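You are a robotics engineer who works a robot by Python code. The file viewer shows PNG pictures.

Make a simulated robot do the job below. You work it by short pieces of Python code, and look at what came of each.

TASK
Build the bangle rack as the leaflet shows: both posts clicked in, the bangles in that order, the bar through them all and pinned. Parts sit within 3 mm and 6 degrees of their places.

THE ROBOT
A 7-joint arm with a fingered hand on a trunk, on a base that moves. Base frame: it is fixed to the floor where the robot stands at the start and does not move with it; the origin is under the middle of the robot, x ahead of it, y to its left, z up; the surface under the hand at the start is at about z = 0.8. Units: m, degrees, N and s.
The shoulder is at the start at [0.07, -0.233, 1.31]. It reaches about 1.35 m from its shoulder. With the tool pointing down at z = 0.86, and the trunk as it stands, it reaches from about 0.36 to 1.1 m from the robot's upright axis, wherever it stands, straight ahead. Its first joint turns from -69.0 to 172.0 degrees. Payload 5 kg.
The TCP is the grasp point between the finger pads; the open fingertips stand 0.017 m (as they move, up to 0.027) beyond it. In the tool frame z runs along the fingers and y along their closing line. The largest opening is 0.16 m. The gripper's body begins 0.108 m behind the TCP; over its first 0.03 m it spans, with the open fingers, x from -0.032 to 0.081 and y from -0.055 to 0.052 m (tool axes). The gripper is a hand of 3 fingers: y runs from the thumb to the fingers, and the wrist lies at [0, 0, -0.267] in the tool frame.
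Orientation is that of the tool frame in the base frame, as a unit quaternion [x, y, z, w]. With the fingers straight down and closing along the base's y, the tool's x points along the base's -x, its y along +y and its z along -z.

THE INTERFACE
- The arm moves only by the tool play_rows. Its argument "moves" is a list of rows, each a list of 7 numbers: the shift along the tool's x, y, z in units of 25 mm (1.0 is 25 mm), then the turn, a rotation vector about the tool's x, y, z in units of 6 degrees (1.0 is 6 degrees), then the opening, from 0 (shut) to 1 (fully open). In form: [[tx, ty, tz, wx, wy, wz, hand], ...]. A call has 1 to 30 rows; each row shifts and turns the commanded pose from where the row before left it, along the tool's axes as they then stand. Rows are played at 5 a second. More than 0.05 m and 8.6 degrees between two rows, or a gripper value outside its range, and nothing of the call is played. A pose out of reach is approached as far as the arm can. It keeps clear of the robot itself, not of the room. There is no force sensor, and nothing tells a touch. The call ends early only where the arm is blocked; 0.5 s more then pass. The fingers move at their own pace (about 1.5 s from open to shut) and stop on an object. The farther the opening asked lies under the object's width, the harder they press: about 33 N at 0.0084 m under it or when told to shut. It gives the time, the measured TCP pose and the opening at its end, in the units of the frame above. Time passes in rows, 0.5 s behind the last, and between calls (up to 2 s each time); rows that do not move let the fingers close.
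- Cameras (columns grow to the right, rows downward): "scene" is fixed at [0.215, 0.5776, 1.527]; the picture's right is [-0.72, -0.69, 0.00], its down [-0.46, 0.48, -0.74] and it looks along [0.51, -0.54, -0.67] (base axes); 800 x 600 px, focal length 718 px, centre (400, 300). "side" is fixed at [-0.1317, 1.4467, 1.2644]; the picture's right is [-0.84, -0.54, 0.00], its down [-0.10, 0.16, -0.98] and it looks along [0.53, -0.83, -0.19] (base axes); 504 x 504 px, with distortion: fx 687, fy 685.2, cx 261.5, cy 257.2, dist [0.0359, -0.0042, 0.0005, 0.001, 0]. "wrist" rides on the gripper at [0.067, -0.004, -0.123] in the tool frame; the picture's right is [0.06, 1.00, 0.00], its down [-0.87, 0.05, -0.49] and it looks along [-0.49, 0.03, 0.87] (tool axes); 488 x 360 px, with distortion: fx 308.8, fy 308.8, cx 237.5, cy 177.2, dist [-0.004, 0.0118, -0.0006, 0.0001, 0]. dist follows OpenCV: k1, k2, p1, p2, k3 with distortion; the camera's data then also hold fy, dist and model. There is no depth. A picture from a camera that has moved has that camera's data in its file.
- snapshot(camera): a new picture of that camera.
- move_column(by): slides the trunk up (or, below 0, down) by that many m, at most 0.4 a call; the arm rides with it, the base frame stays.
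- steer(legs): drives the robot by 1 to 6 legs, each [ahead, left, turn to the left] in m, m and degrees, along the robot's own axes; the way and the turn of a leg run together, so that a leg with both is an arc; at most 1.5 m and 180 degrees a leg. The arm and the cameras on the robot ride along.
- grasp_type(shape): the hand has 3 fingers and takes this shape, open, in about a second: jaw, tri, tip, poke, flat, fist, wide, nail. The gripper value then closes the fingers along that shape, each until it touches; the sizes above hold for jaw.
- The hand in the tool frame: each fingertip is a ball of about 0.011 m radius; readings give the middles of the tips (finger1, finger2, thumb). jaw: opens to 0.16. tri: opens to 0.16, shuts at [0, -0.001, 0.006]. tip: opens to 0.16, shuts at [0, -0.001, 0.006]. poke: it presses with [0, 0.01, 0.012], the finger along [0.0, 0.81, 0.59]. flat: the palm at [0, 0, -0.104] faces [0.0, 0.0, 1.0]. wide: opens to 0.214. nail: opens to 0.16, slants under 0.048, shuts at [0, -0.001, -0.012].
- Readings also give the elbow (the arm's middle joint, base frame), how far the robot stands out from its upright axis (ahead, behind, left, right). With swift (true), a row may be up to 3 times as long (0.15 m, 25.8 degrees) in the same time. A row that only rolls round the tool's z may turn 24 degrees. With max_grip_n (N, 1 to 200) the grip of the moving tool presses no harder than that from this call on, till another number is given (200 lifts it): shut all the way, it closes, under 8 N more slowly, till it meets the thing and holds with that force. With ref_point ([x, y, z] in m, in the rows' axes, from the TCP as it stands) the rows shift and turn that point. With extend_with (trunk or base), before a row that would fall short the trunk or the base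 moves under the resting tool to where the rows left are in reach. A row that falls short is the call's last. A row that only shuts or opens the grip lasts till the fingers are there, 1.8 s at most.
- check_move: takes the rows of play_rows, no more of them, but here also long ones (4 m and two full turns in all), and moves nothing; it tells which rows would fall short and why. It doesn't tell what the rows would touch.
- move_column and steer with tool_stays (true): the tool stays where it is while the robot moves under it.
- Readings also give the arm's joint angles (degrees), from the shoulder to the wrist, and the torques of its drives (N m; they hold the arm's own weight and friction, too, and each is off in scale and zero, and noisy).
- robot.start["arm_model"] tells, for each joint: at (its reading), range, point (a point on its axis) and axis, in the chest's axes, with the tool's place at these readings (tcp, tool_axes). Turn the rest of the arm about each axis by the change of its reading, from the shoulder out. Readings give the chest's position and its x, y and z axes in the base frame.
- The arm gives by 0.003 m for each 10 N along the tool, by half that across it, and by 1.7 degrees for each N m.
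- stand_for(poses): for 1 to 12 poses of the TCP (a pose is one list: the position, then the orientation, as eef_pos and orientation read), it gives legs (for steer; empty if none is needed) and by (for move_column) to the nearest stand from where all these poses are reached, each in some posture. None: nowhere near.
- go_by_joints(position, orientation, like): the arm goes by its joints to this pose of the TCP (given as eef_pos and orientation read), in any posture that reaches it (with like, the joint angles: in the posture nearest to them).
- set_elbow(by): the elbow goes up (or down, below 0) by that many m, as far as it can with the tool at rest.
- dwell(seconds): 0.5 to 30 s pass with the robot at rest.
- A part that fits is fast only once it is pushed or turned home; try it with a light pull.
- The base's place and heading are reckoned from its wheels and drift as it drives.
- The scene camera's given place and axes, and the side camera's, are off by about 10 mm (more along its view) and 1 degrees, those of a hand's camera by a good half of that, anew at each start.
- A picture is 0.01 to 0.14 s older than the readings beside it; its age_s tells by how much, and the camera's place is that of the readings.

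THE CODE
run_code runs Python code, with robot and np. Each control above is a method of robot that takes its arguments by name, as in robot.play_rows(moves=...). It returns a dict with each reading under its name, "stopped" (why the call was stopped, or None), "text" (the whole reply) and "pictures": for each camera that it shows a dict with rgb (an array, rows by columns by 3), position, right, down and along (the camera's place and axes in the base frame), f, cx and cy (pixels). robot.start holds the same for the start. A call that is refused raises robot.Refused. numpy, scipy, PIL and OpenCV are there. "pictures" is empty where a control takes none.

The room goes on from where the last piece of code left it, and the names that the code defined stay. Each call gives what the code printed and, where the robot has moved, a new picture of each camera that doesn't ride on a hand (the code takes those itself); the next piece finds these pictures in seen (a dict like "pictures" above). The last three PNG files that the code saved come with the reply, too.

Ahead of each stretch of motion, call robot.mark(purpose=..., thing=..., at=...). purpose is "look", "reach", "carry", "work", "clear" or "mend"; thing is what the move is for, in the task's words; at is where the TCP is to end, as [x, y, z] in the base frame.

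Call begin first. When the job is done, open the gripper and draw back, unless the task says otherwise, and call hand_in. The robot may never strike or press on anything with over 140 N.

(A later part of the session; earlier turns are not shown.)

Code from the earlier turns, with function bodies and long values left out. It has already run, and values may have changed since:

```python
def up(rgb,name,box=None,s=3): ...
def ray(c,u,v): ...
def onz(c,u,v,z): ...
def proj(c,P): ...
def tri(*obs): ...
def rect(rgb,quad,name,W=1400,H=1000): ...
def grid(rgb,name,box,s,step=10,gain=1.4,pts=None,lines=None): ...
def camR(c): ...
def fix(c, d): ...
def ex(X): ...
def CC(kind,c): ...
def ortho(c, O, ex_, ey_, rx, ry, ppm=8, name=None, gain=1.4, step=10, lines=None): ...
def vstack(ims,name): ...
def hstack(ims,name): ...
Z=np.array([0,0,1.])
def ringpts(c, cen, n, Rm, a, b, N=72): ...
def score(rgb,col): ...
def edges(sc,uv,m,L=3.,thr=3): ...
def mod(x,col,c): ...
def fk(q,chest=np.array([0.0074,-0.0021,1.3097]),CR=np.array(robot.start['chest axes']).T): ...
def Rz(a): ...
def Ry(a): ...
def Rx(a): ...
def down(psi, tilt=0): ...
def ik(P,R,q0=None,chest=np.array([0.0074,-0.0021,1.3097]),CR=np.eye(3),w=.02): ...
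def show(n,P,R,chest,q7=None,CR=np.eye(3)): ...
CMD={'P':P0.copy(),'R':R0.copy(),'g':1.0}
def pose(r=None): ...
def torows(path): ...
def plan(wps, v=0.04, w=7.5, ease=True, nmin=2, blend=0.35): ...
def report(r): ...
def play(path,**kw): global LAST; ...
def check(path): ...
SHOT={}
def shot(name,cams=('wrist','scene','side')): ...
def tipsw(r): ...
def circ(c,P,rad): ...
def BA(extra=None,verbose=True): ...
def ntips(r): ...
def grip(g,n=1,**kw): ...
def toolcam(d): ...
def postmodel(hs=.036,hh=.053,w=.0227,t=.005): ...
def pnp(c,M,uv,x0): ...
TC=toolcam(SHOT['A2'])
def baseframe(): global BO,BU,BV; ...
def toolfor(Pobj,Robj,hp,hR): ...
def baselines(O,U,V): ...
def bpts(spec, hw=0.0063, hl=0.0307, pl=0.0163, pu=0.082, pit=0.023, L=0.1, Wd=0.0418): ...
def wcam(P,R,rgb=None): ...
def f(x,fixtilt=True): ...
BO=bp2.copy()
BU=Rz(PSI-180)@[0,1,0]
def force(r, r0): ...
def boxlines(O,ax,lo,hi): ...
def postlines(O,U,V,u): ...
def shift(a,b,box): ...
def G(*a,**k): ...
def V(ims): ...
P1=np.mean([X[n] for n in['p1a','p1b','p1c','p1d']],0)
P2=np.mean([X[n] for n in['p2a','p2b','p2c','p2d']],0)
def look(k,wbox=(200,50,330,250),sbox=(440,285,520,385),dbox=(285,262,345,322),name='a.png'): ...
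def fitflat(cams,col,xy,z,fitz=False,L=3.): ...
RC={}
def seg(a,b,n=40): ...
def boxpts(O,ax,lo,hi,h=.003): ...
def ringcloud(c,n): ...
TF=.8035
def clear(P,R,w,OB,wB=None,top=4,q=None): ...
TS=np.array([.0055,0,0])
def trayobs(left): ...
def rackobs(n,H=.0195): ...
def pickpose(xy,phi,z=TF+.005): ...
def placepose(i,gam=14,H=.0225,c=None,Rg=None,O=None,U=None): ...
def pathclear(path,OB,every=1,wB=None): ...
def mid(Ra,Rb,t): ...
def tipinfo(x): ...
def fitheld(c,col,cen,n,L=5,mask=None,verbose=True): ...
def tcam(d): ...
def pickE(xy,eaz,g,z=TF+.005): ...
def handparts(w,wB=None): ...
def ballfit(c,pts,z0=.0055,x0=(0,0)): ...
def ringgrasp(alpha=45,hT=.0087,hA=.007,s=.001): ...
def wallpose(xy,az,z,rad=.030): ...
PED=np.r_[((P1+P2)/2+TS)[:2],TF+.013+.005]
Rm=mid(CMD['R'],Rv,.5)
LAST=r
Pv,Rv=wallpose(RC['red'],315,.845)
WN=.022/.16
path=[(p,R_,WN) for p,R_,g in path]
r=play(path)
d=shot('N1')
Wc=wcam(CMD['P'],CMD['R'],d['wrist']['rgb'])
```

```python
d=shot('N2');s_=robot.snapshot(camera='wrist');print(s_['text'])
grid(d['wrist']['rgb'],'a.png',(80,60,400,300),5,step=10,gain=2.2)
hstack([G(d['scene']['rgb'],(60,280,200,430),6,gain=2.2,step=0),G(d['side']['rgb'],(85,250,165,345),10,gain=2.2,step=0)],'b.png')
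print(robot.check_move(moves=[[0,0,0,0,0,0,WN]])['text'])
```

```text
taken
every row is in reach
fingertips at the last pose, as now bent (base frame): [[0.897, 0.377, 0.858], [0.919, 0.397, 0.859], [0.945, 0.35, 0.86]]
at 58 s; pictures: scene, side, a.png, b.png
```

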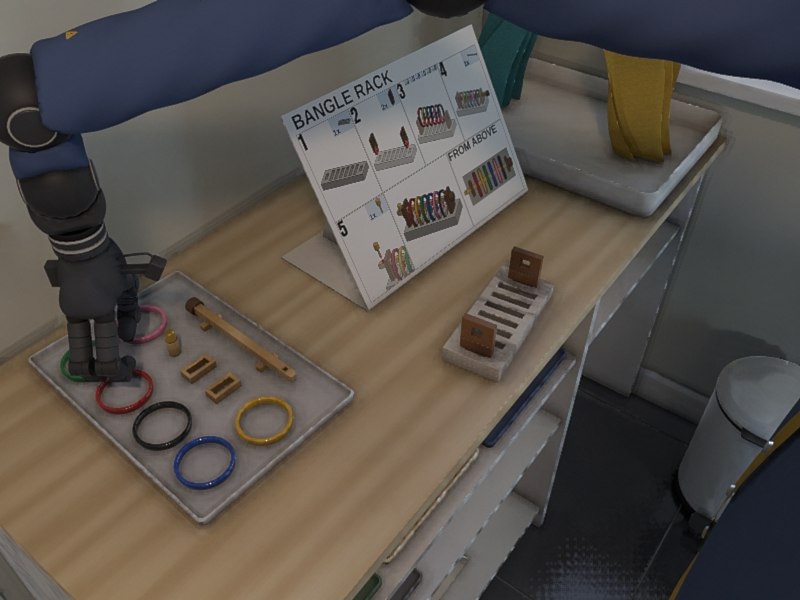

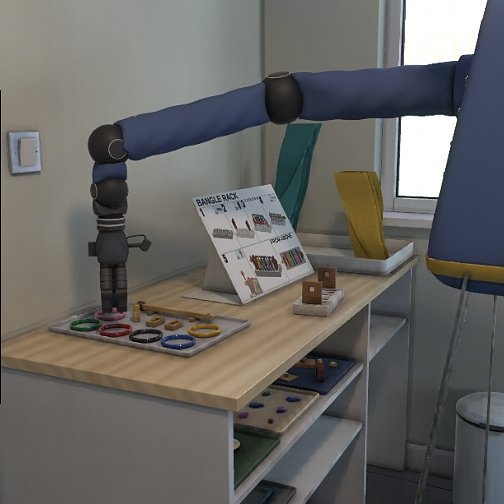

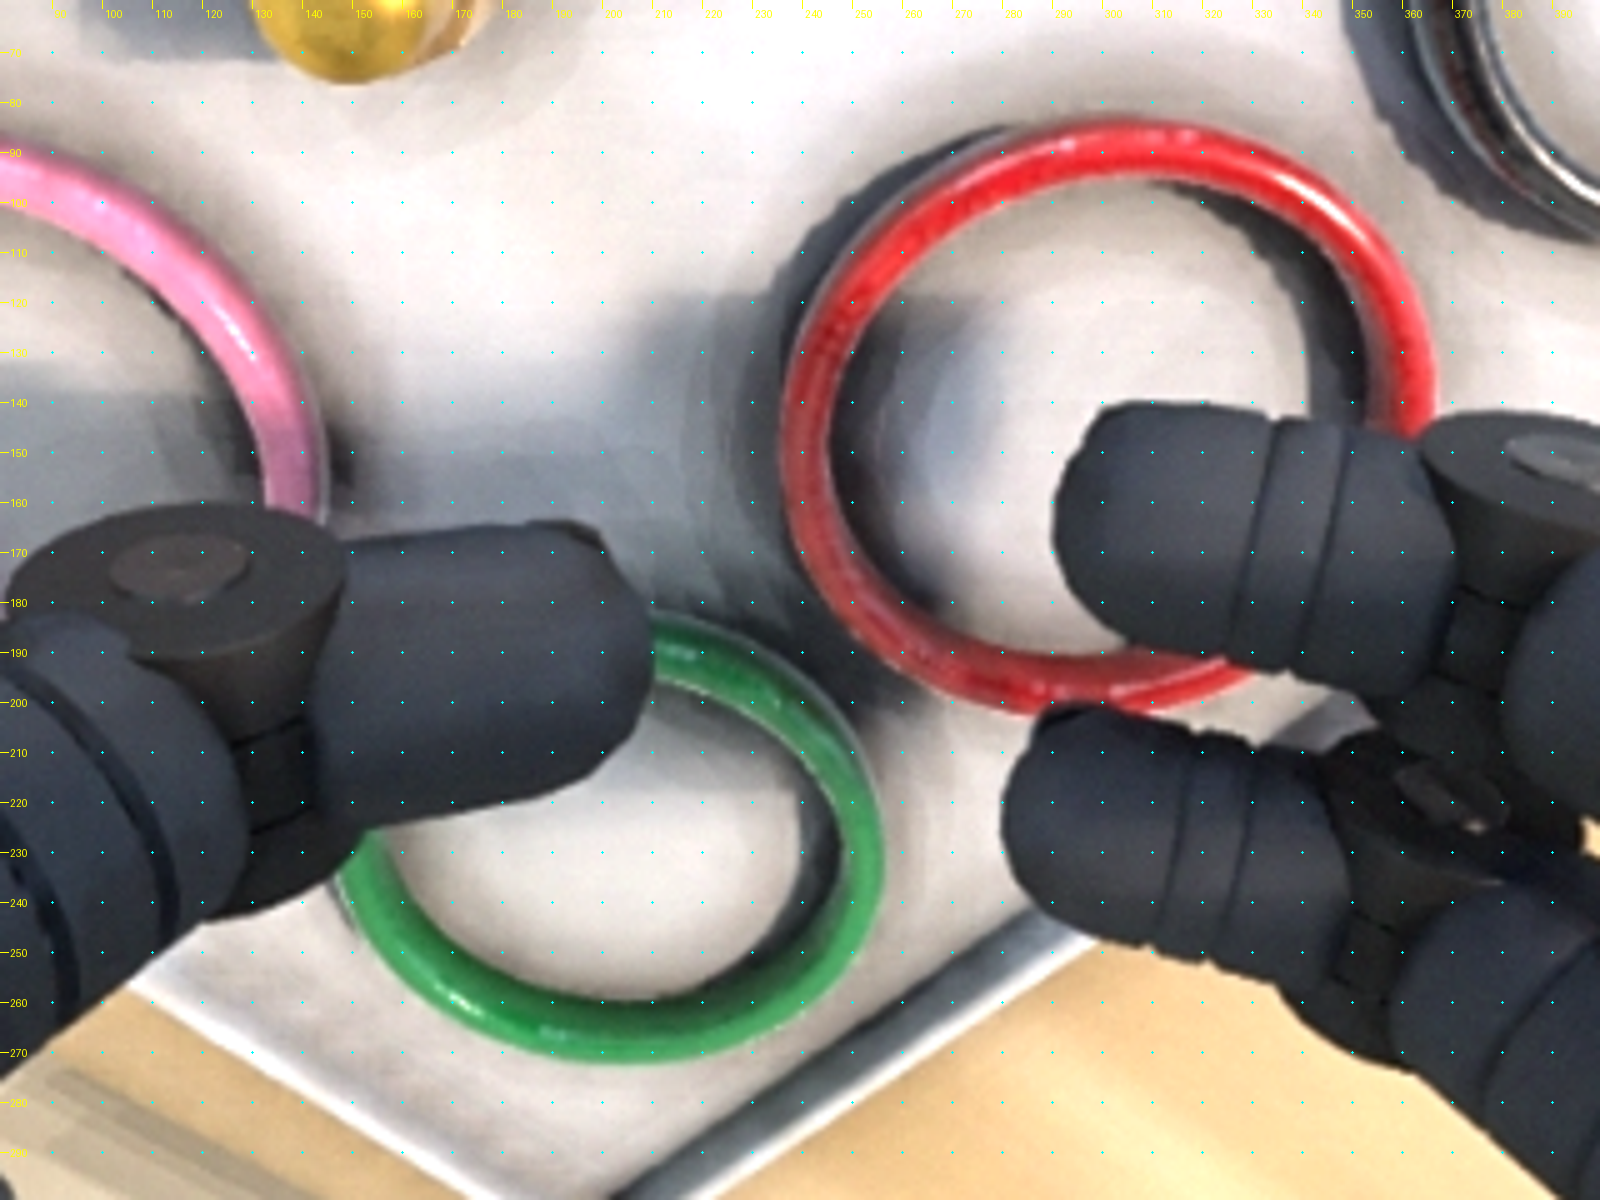

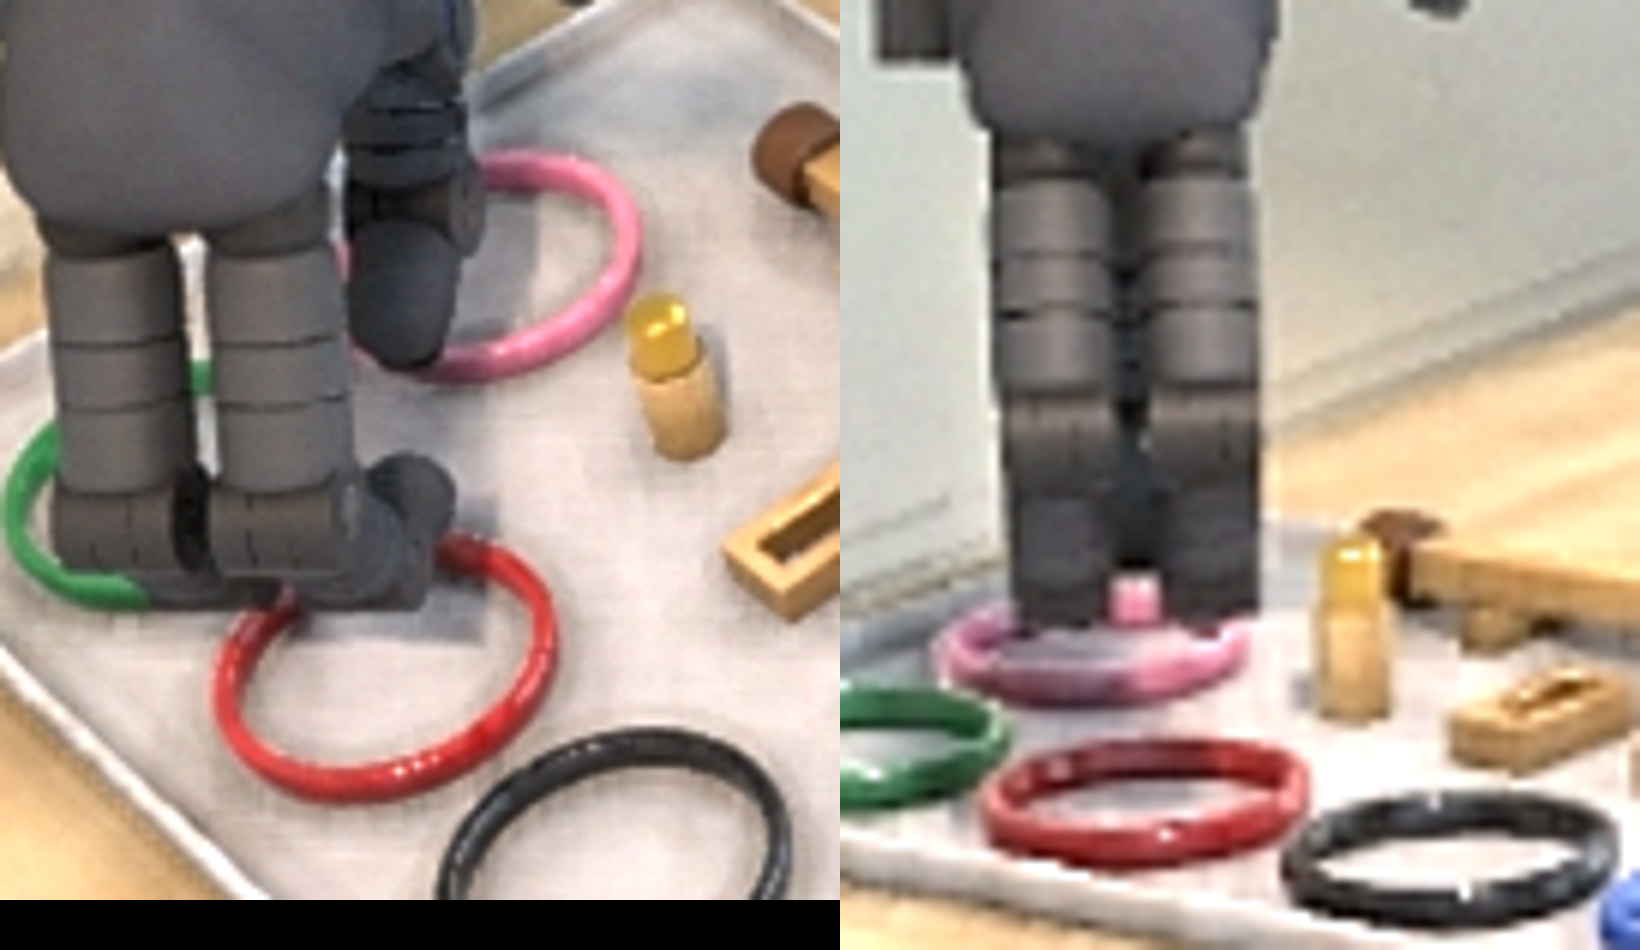

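```python
def onx(c,u,v,x):
    o,r=ray(c,u,v);return (o+r*(x-o[0])/r[0])*1e3
print('nail f1 DIP',onx(TC,392,151.5,.0285),'f2',onx(TC,370,218,-.0015),'T DIP',onx(TC,115,173,.0145))
print('jaw22 f1 DIP',onx(TC,366,141,.0285),'f2',onx(TC,349,205.5,-.0015),'T',onx(TC,171,169,.0145))
print('jaw76 f1 DIP',onx(TC,428.5,148.5,.0285),'f2',onx(TC,404,213.5,-.0015),'T',onx(TC,114.5,169.5,.0145))
print('N1 f1 DIP',onx(TC,424,153,.0285),'f2',onx(TC,398,220,-.0015))
print('tips nail f1',onx(TC,314,164,.015),'f2',onx(TC,302,224,-.015),'T',onx(TC,184,191,0))
print('tips N1 f1',onx(TC,346,159,.015),'f2',onx(TC,329,218,-.015))
S2=CC('scene',SHOT['N2']['scene'])
```

```text
nail f1 DIP [ 28.5     42.8633 -27.3113] f2 [ -1.5     44.5896 -24.422 ] T DIP [ 14.5    -51.8062 -26.7687]
jaw22 f1 DIP [ 28.5     36.9991 -19.0671] f2 [ -1.5     38.7911 -16.3262] T [ 14.5    -33.0528 -21.7449]
jaw76 f1 DIP [ 28.5     57.6709 -23.0304] f2 [ -1.5     60.1293 -20.2416] T [ 14.5    -52.8474 -24.2639]
N1 f1 DIP [ 28.5     53.8702 -27.1834] f2 [ -1.5     55.5433 -24.8825]
tips nail f1 [ 15.      21.9719 -12.5552] f2 [-15.      21.9361 -12.7271] T [  0.     -29.9363 -13.6607]
tips N1 f1 [15.     36.7544 -6.3541] f2 [-15.      35.4819  -7.3072]
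at 58 s; pictures: none, as the robot has not moved
```

```python
Wc=wcam(CMD['P'],CMD['R'],SHOT['N2']['wrist']['rgb'])
x,e=fitflat([Wc],'red',[.9054,.3868],.807,True,L=5);print(x,e)
for col in('green','pink'): print(col,fitflat([Wc],col,RC[col][:2]+[.001,-.002],.807,True,L=7))
Pw,Rw=wallpose(x,315,x[2]-.005+.0015,rad=.0303);WN=.018/.16
robot.mark(purpose='reach',thing='red bangle',at=[float(v) for v in Pw])
path=plan([(Pw+Z*.018,Rw,WN),(Pw,Rw,WN)],v=.012);path=[(p,R_,WN) for p,R_,g in path]
r=play(path,max_grip_n=30)
d=shot('N3');Wc=wcam(CMD['P'],CMD['R'],d['wrist']['rgb'])
x2,e=fitflat([Wc],'red',x[:2],x[2],True,L=5);print(x2,e,force(r,SHOT['N1']['r']))
grid(d['wrist']['rgb'],'a.png',(120,70,440,310),5,step=0,gain=2.2)
hstack([G(d['scene']['rgb'],(60,300,200,430),7,gain=2.2,step=0),G(d['side']['rgb'],(85,280,165,345),12,gain=2.2,step=0)],'b.png')
```

```text
[0.9059 0.3868 0.8086] 0.40489533807946343
green (array([0.9906, 0.3937, 0.8052]), np.float64(0.41790265491061906))
pink (array([1.0011, 0.3045, 0.8063]), np.float64(0.2239637731316431))
t 59.4 stopped None pos [0.9271 0.3699 0.8078] err mm [-0.3  4.5  2.7] rot err [ 0.28 -0.38  0.03] w 0.0176
  q [87.9, -4.9, -112.6, 60.3, -68.9, 8.5, 22.1] tq [62.85, 1.46, 16.69, -5.57, -0.47, 0.13, -0.12] tips [[0.015, 0.0198, -0.0113], [-0.0146, 0.0199, -0.0103], [-0.0008, -0.021, -0.0131]] elbow [0.6927, 0.0318, 1.3135] chest [0.077, 0.183, 1.3469]
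[0.9058 0.3869 0.8098] 0.4162908827617478 [-1.4  0.6  3.3]
at 59 s; pictures: scene, side, a.png, b.png
```

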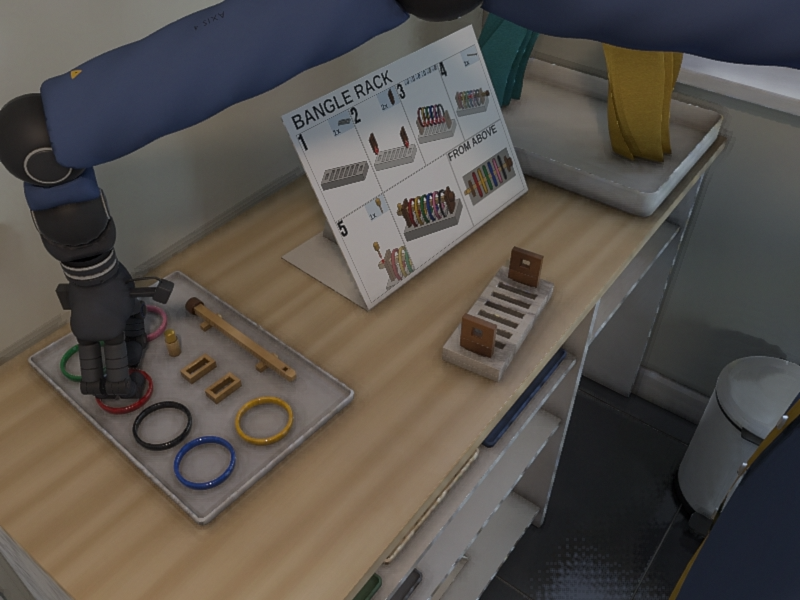

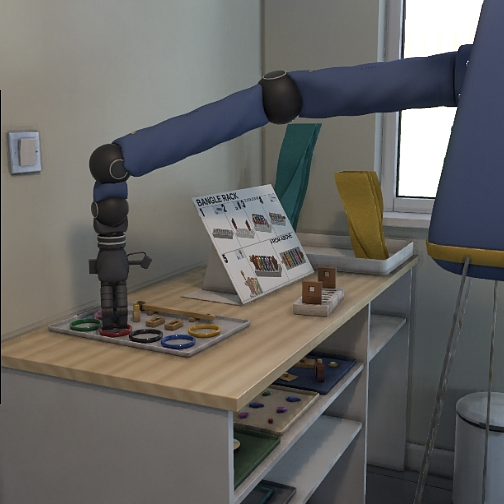

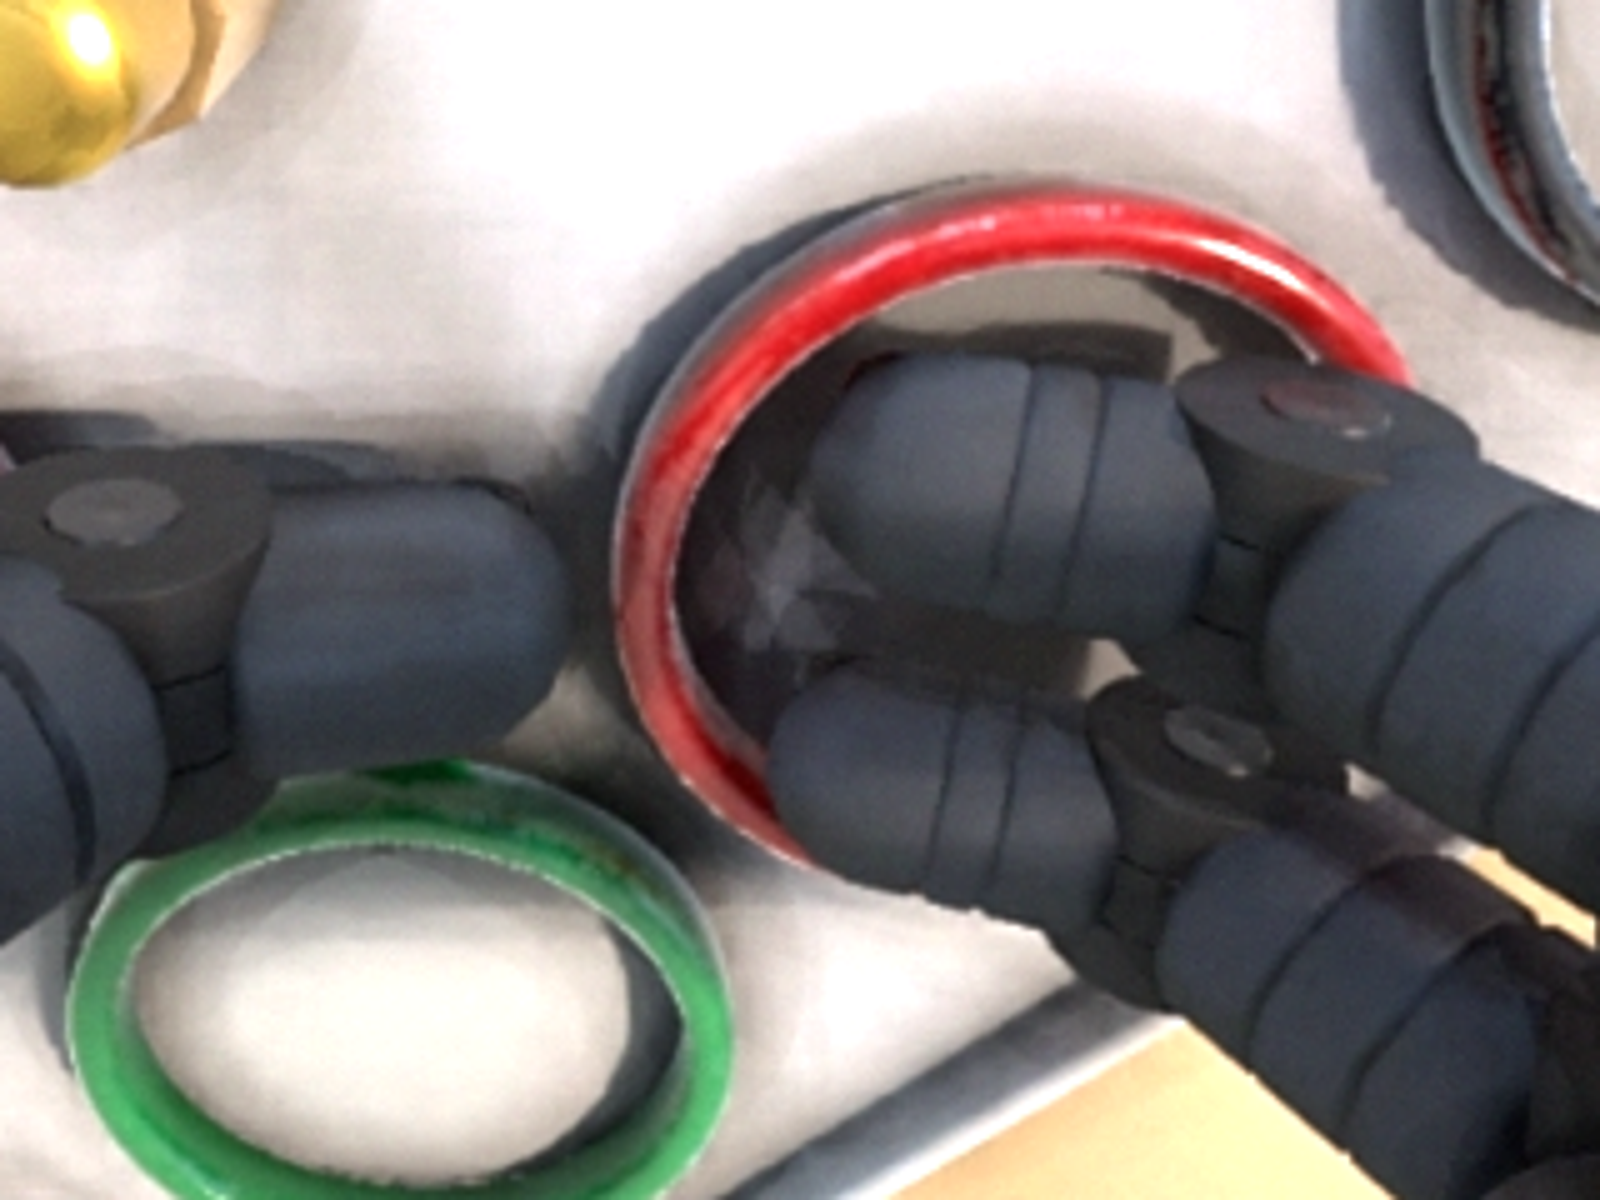

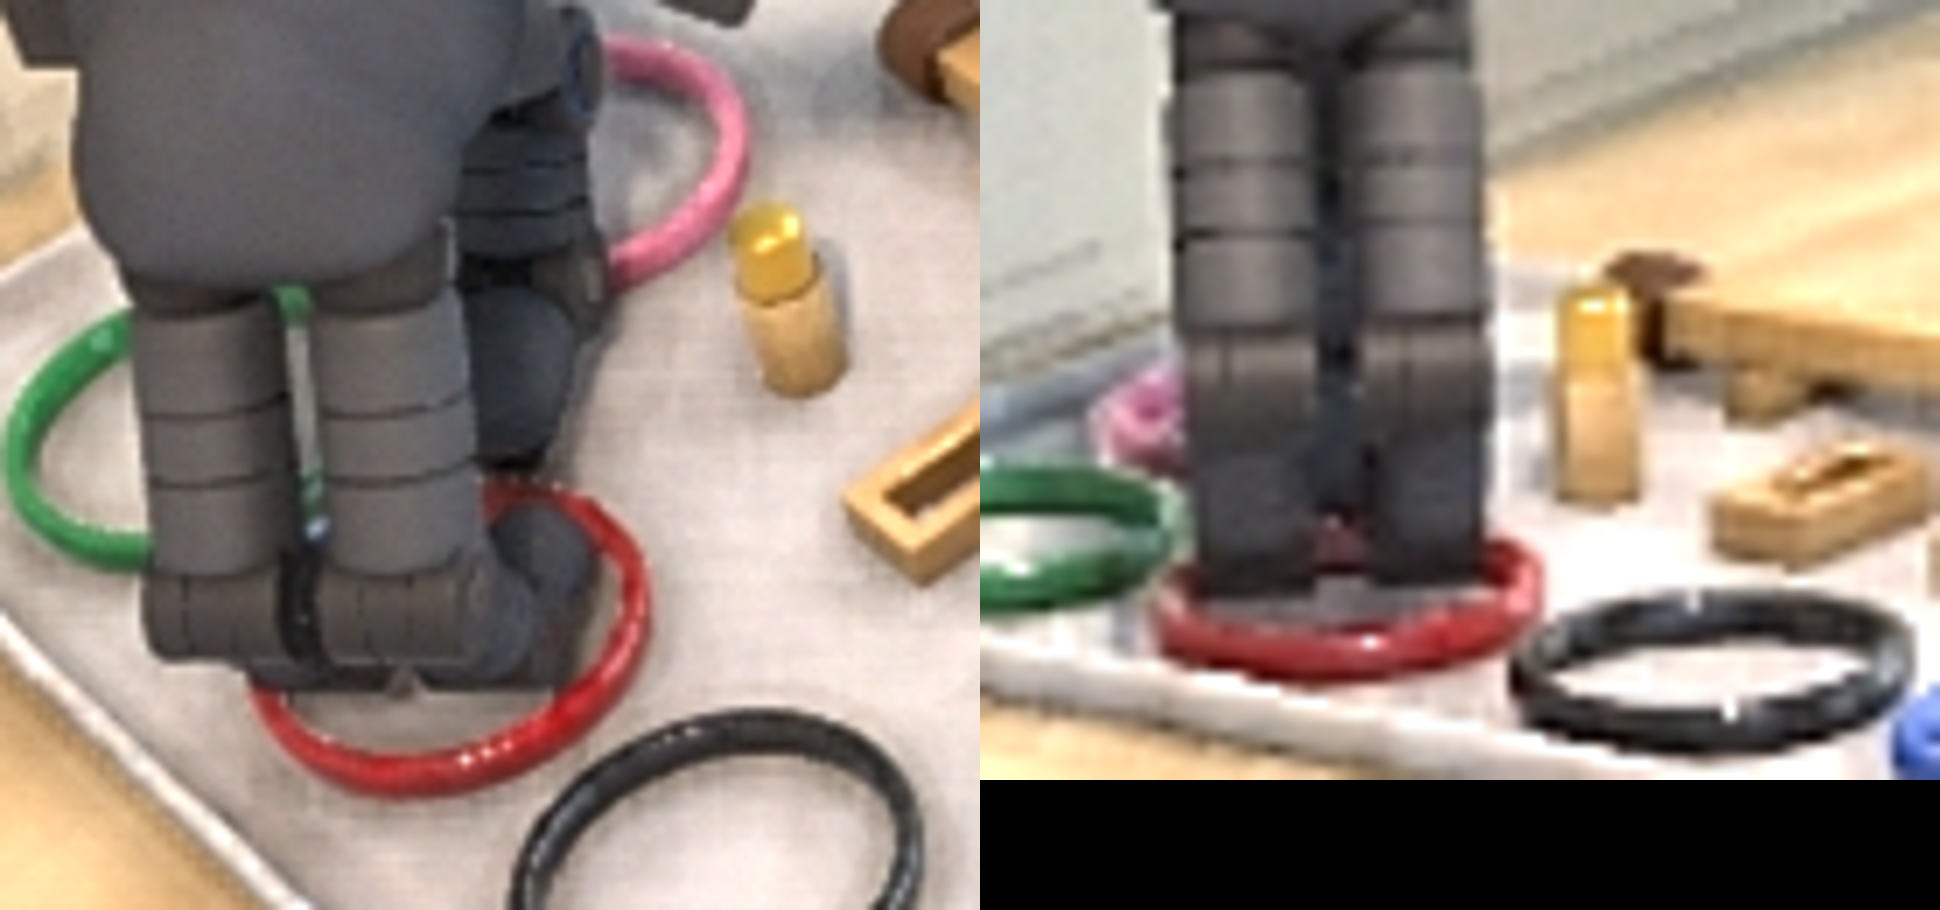

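```python
r0=LAST
r=play([(Pw-Z*.002,Rw,WN),(Pw-Z*.004,Rw,WN)]);print(force(r,r0))
d=shot('N4')
hstack([G(SHOT[k]['wrist']['rgb'],(170,90,370,270),4.5,step=0,gain=2.5) for k in('N3','N4')],'a.png')
```

```text
t 60.1 stopped None pos [0.9276 0.37   0.8031] err mm [0.2 4.6 2. ] rot err [ 0.28 -0.38  0.03] w 0.0176
  q [87.7, -5.0, -112.7, 60.0, -68.8, 8.4, 22.0] tq [62.38, 2.76, 16.77, -2.81, -0.33, 0.06, 0.09] tips [[0.015, 0.0198, -0.0113], [-0.0146, 0.0199, -0.0103], [-0.0008, -0.021, -0.0131]] elbow [0.6972, 0.0327, 1.3116] chest [0.0771, 0.183, 1.3469]
[ 0.2 -0.2  1.2]
at 60 s; pictures: scene, side, a.png
```

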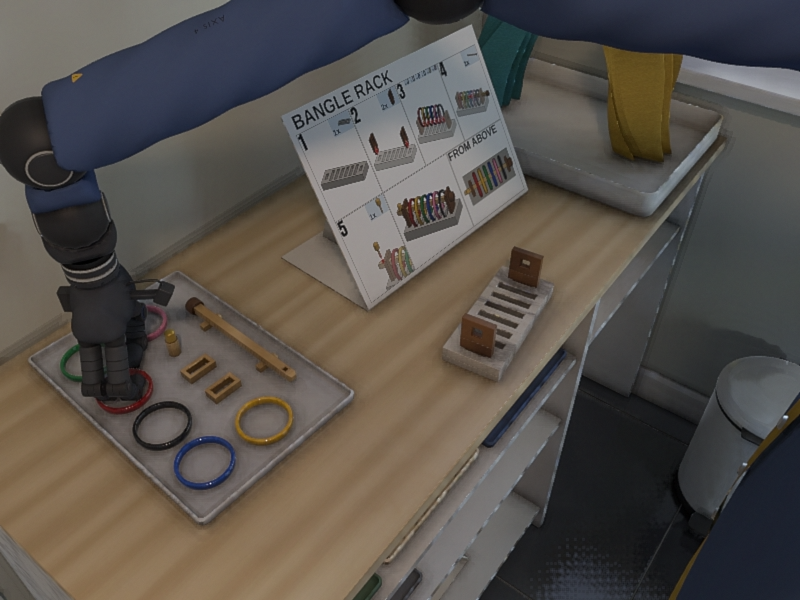

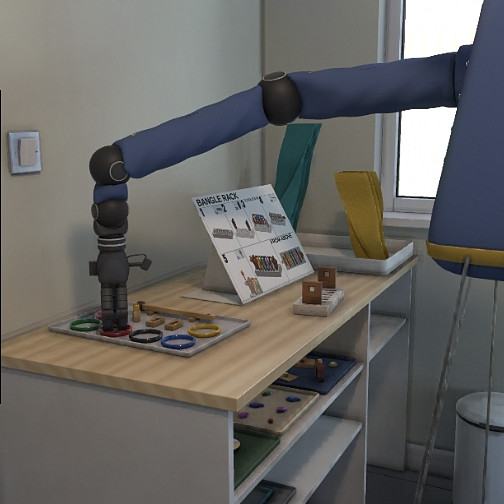

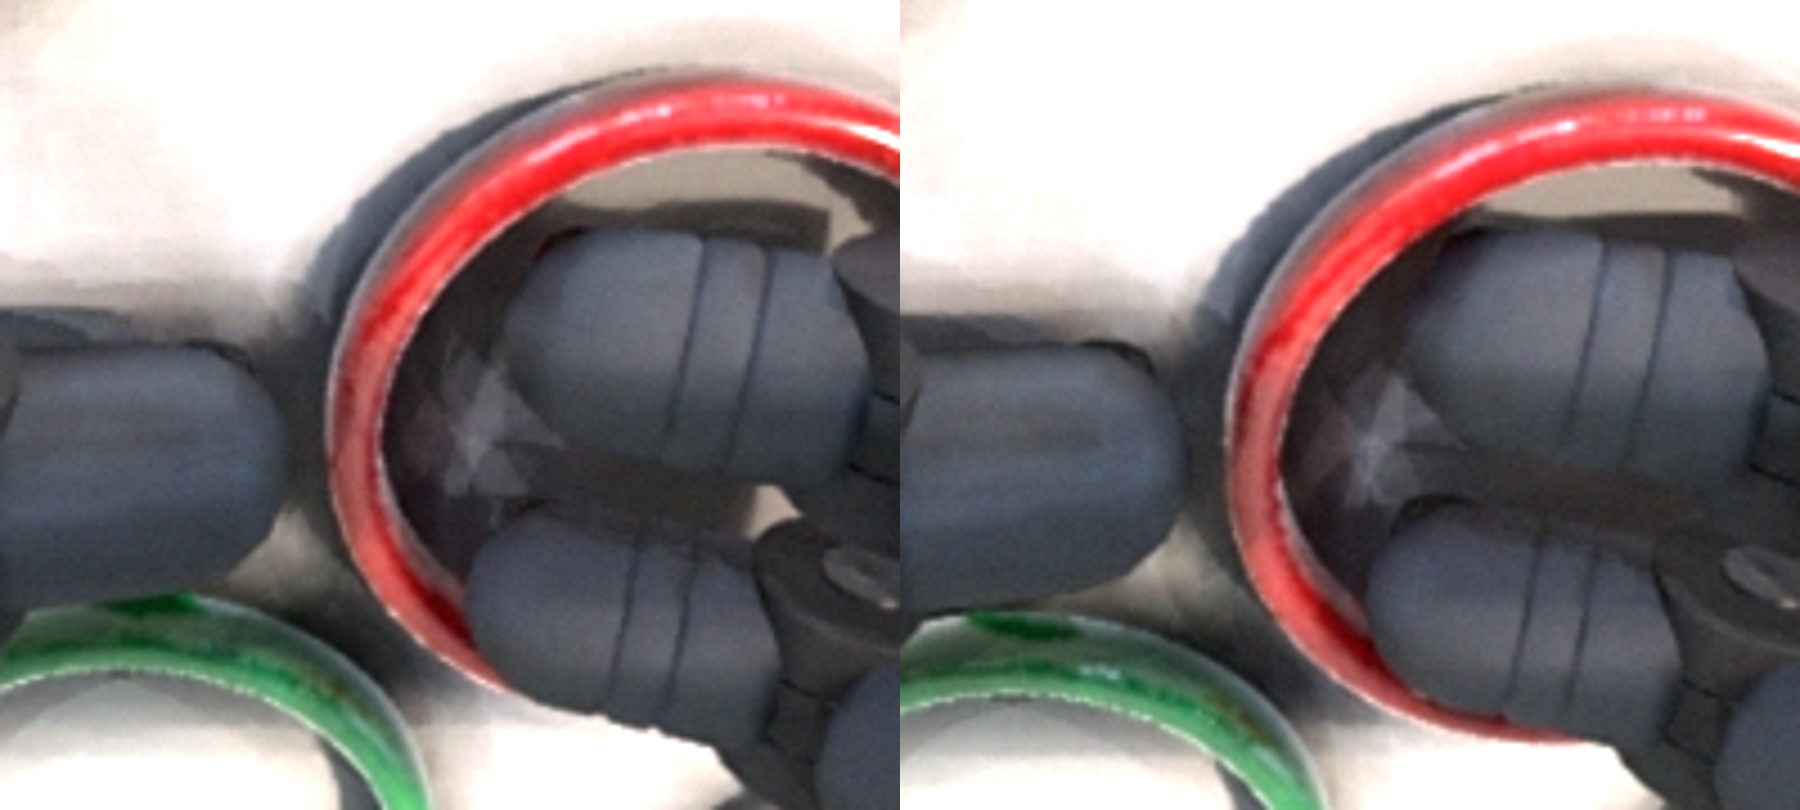

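```python
r=play([(Pw-Z*.0065,Rw,WN)]);print(force(r,r0))
d=shot('N5',('wrist',))
for k,dz in(('N3',0),('N4',.004),('N5',.0065)):
    Wc=wcam(Pw-Z*dz,Rw,SHOT[k]['wrist']['rgb']);print(k,fitflat([Wc],'red',x[:2],x[2],True,L=5)[0],fitflat([Wc],'red',x[:2],.8075,False,L=5)[0],shift(SHOT['N3']['wrist']['rgb'],SHOT[k]['wrist']['rgb'],(100,20,200,110)))
hstack([G(SHOT[k]['wrist']['rgb'],(170,90,370,270),4.5,step=0,gain=2.5) for k in('N4','N5')],'a.png')
```

```text
t 60.6 stopped None pos [0.9274 0.37   0.8027] err mm [0.  4.6 4.1] rot err [ 0.22 -0.53  0.03] w 0.018
  q [87.6, -5.0, -112.7, 60.0, -68.7, 8.3, 22.0] tq [57.61, 2.16, 15.25, -4.99, -0.99, 0.29, 0.02] tips [[0.015, 0.0198, -0.0113], [-0.0157, 0.0193, -0.0121], [-0.0008, -0.021, -0.0131]] elbow [0.696, 0.0323, 1.3116] chest [0.0767, 0.1828, 1.347]
[1.1 1.1 4.5]
N3 [0.9058 0.3869 0.8098] [0.9062 0.3877 0.8075] (array([0., 0.]), 1.0)
N4 [0.906  0.387  0.8091] [0.9063 0.3875 0.8075] (array([-5.32,  2.51]), 0.956)
N5 [0.9063 0.387  0.8068] [0.9062 0.3868 0.8075] (array([-6.48,  3.45]), 0.945)
at 61 s; pictures: scene, side, a.png
```

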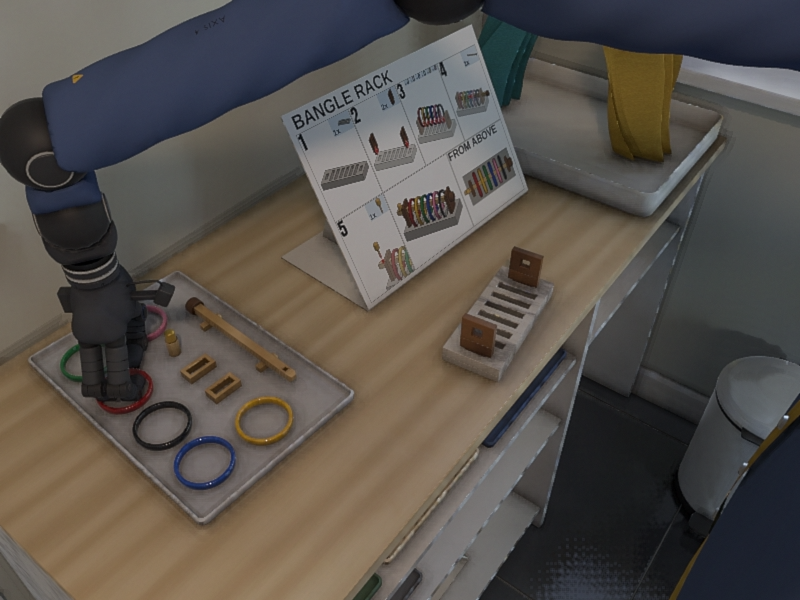

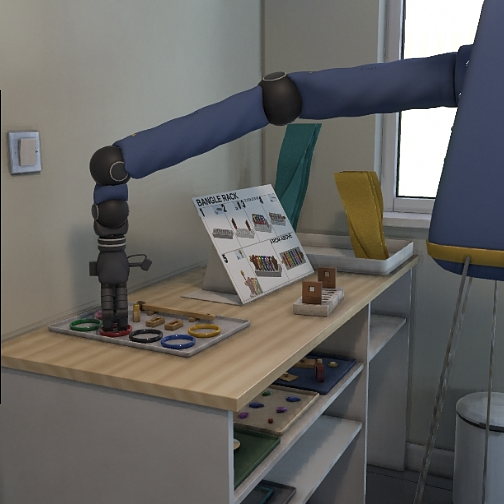

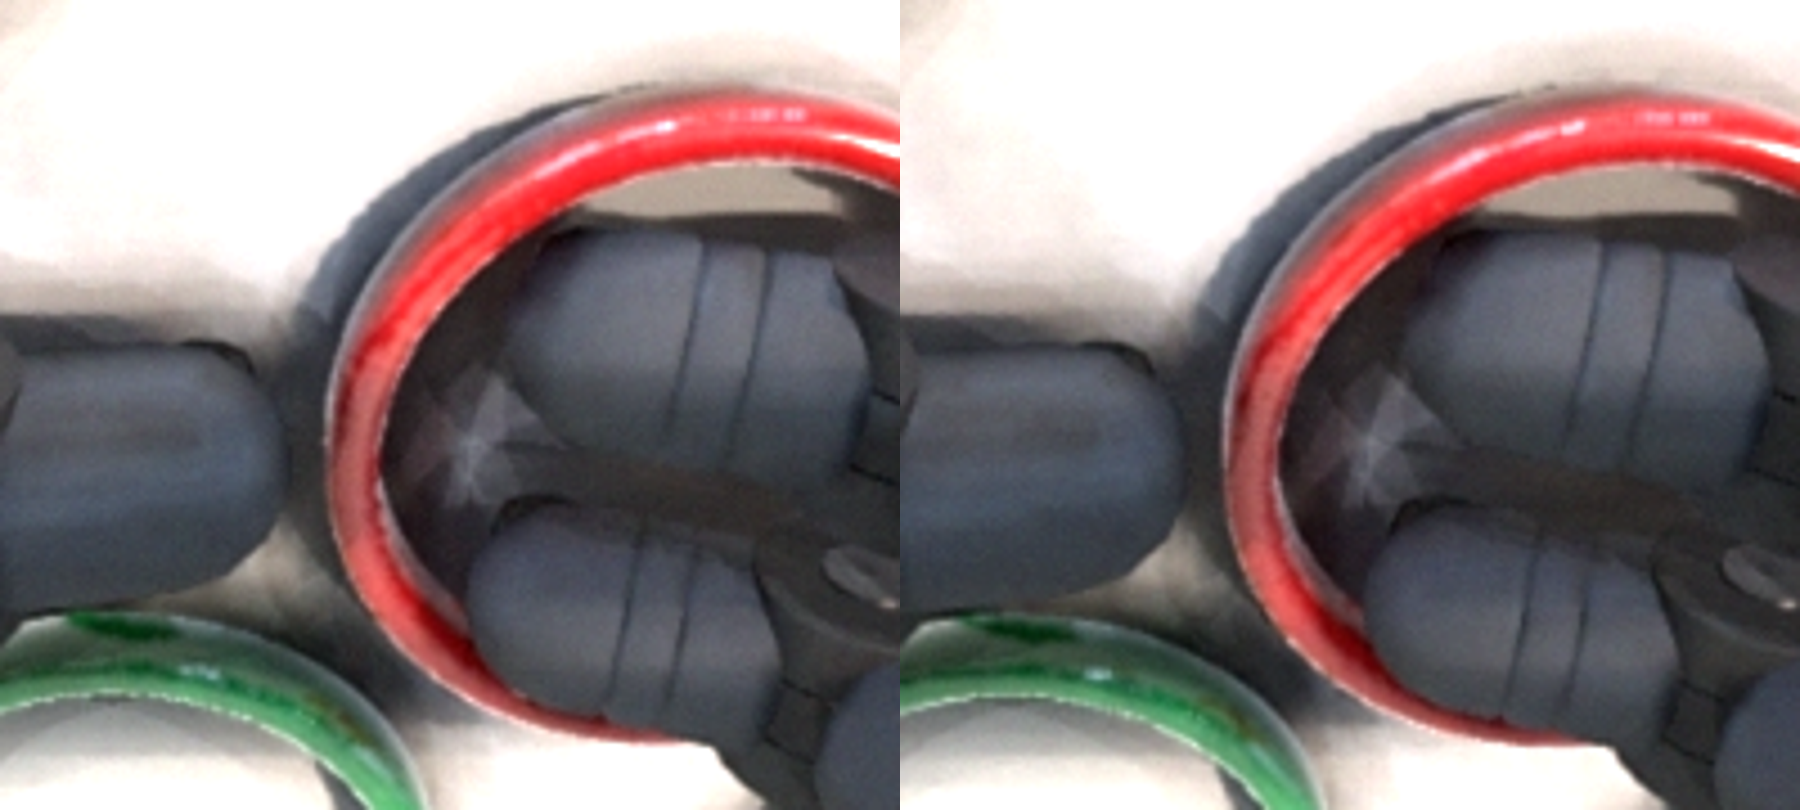

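```python
Pn=Pw-Z*.0058;ZN=Pn[2];print(ZN)
r=play([(Pn,Rw,0)],max_grip_n=5)
r=grip(0.)
d=shot('N6',('wrist',))
robot.mark(purpose='carry',thing='red bangle',at=[float(v) for v in np.r_[PED[:2],ZN+.014]+(Pw-x)*[1,1,0]])
r=play([(Pn+Z*z,Rw,0) for z in(.006,.014,.022)])
d=shot('N7')
hstack([G(SHOT[k]['wrist']['rgb'],(190,70,420,290),4,step=0,gain=2.3) for k in('N6','N7')],'a.png')
hstack([G(d['scene']['rgb'],(60,300,200,430),7,gain=2.2,step=0),G(d['side']['rgb'],(85,280,165,345),12,gain=2.2,step=0)],'b.png')
```

```text
0.7992684130925214
t 61.3 stopped None pos [0.9264 0.3701 0.8026] err mm [-1.   4.7  3.3] rot err [ 0.28 -0.38  0.03] w 0.0087
  q [87.6, -4.9, -112.6, 60.0, -68.7, 8.3, 22.0] tq [58.45, 1.3, 14.06, -4.32, -0.88, -0.3, -0.11] tips [[0.0147, 0.014, -0.0127], [-0.0151, 0.0146, -0.011], [-0.0007, -0.0164, -0.013]] elbow [0.696, 0.0323, 1.3116] chest [0.075, 0.1835, 1.3481]
t 61.8 stopped None pos [0.9269 0.37   0.8019] err mm [-0.5  4.6  2.6] rot err [ 0.28 -0.38  0.03] w 0.0093
  q [87.6, -4.9, -112.6, 60.0, -68.7, 8.3, 21.9] tq [60.11, 2.47, 17.23, -5.6, -0.79, 0.2, -0.06] tips [[0.0147, 0.014, -0.0127], [-0.015, 0.0141, -0.0116], [0.0005, -0.0158, -0.0142]] elbow [0.696, 0.0323, 1.3116] chest [0.0752, 0.1836, 1.348]
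t 62.8 stopped None pos [0.9264 0.3687 0.8231] err mm [-1.   3.3  1.8] rot err [-0.06 -0.15  0.03] w 0.0085
  q [88.9, -4.7, -111.8, 60.7, -70.2, 9.1, 22.1] tq [62.46, 2.42, 17.93, -4.43, -0.58, 0.09, 0.02] tips [[0.0147, 0.014, -0.0127], [-0.015, 0.0141, -0.0116], [0.0005, -0.0158, -0.0142]] elbow [0.6949, 0.0263, 1.324] chest [0.0771, 0.1833, 1.3466]
at 63 s; pictures: scene, side, a.png, b.png
```

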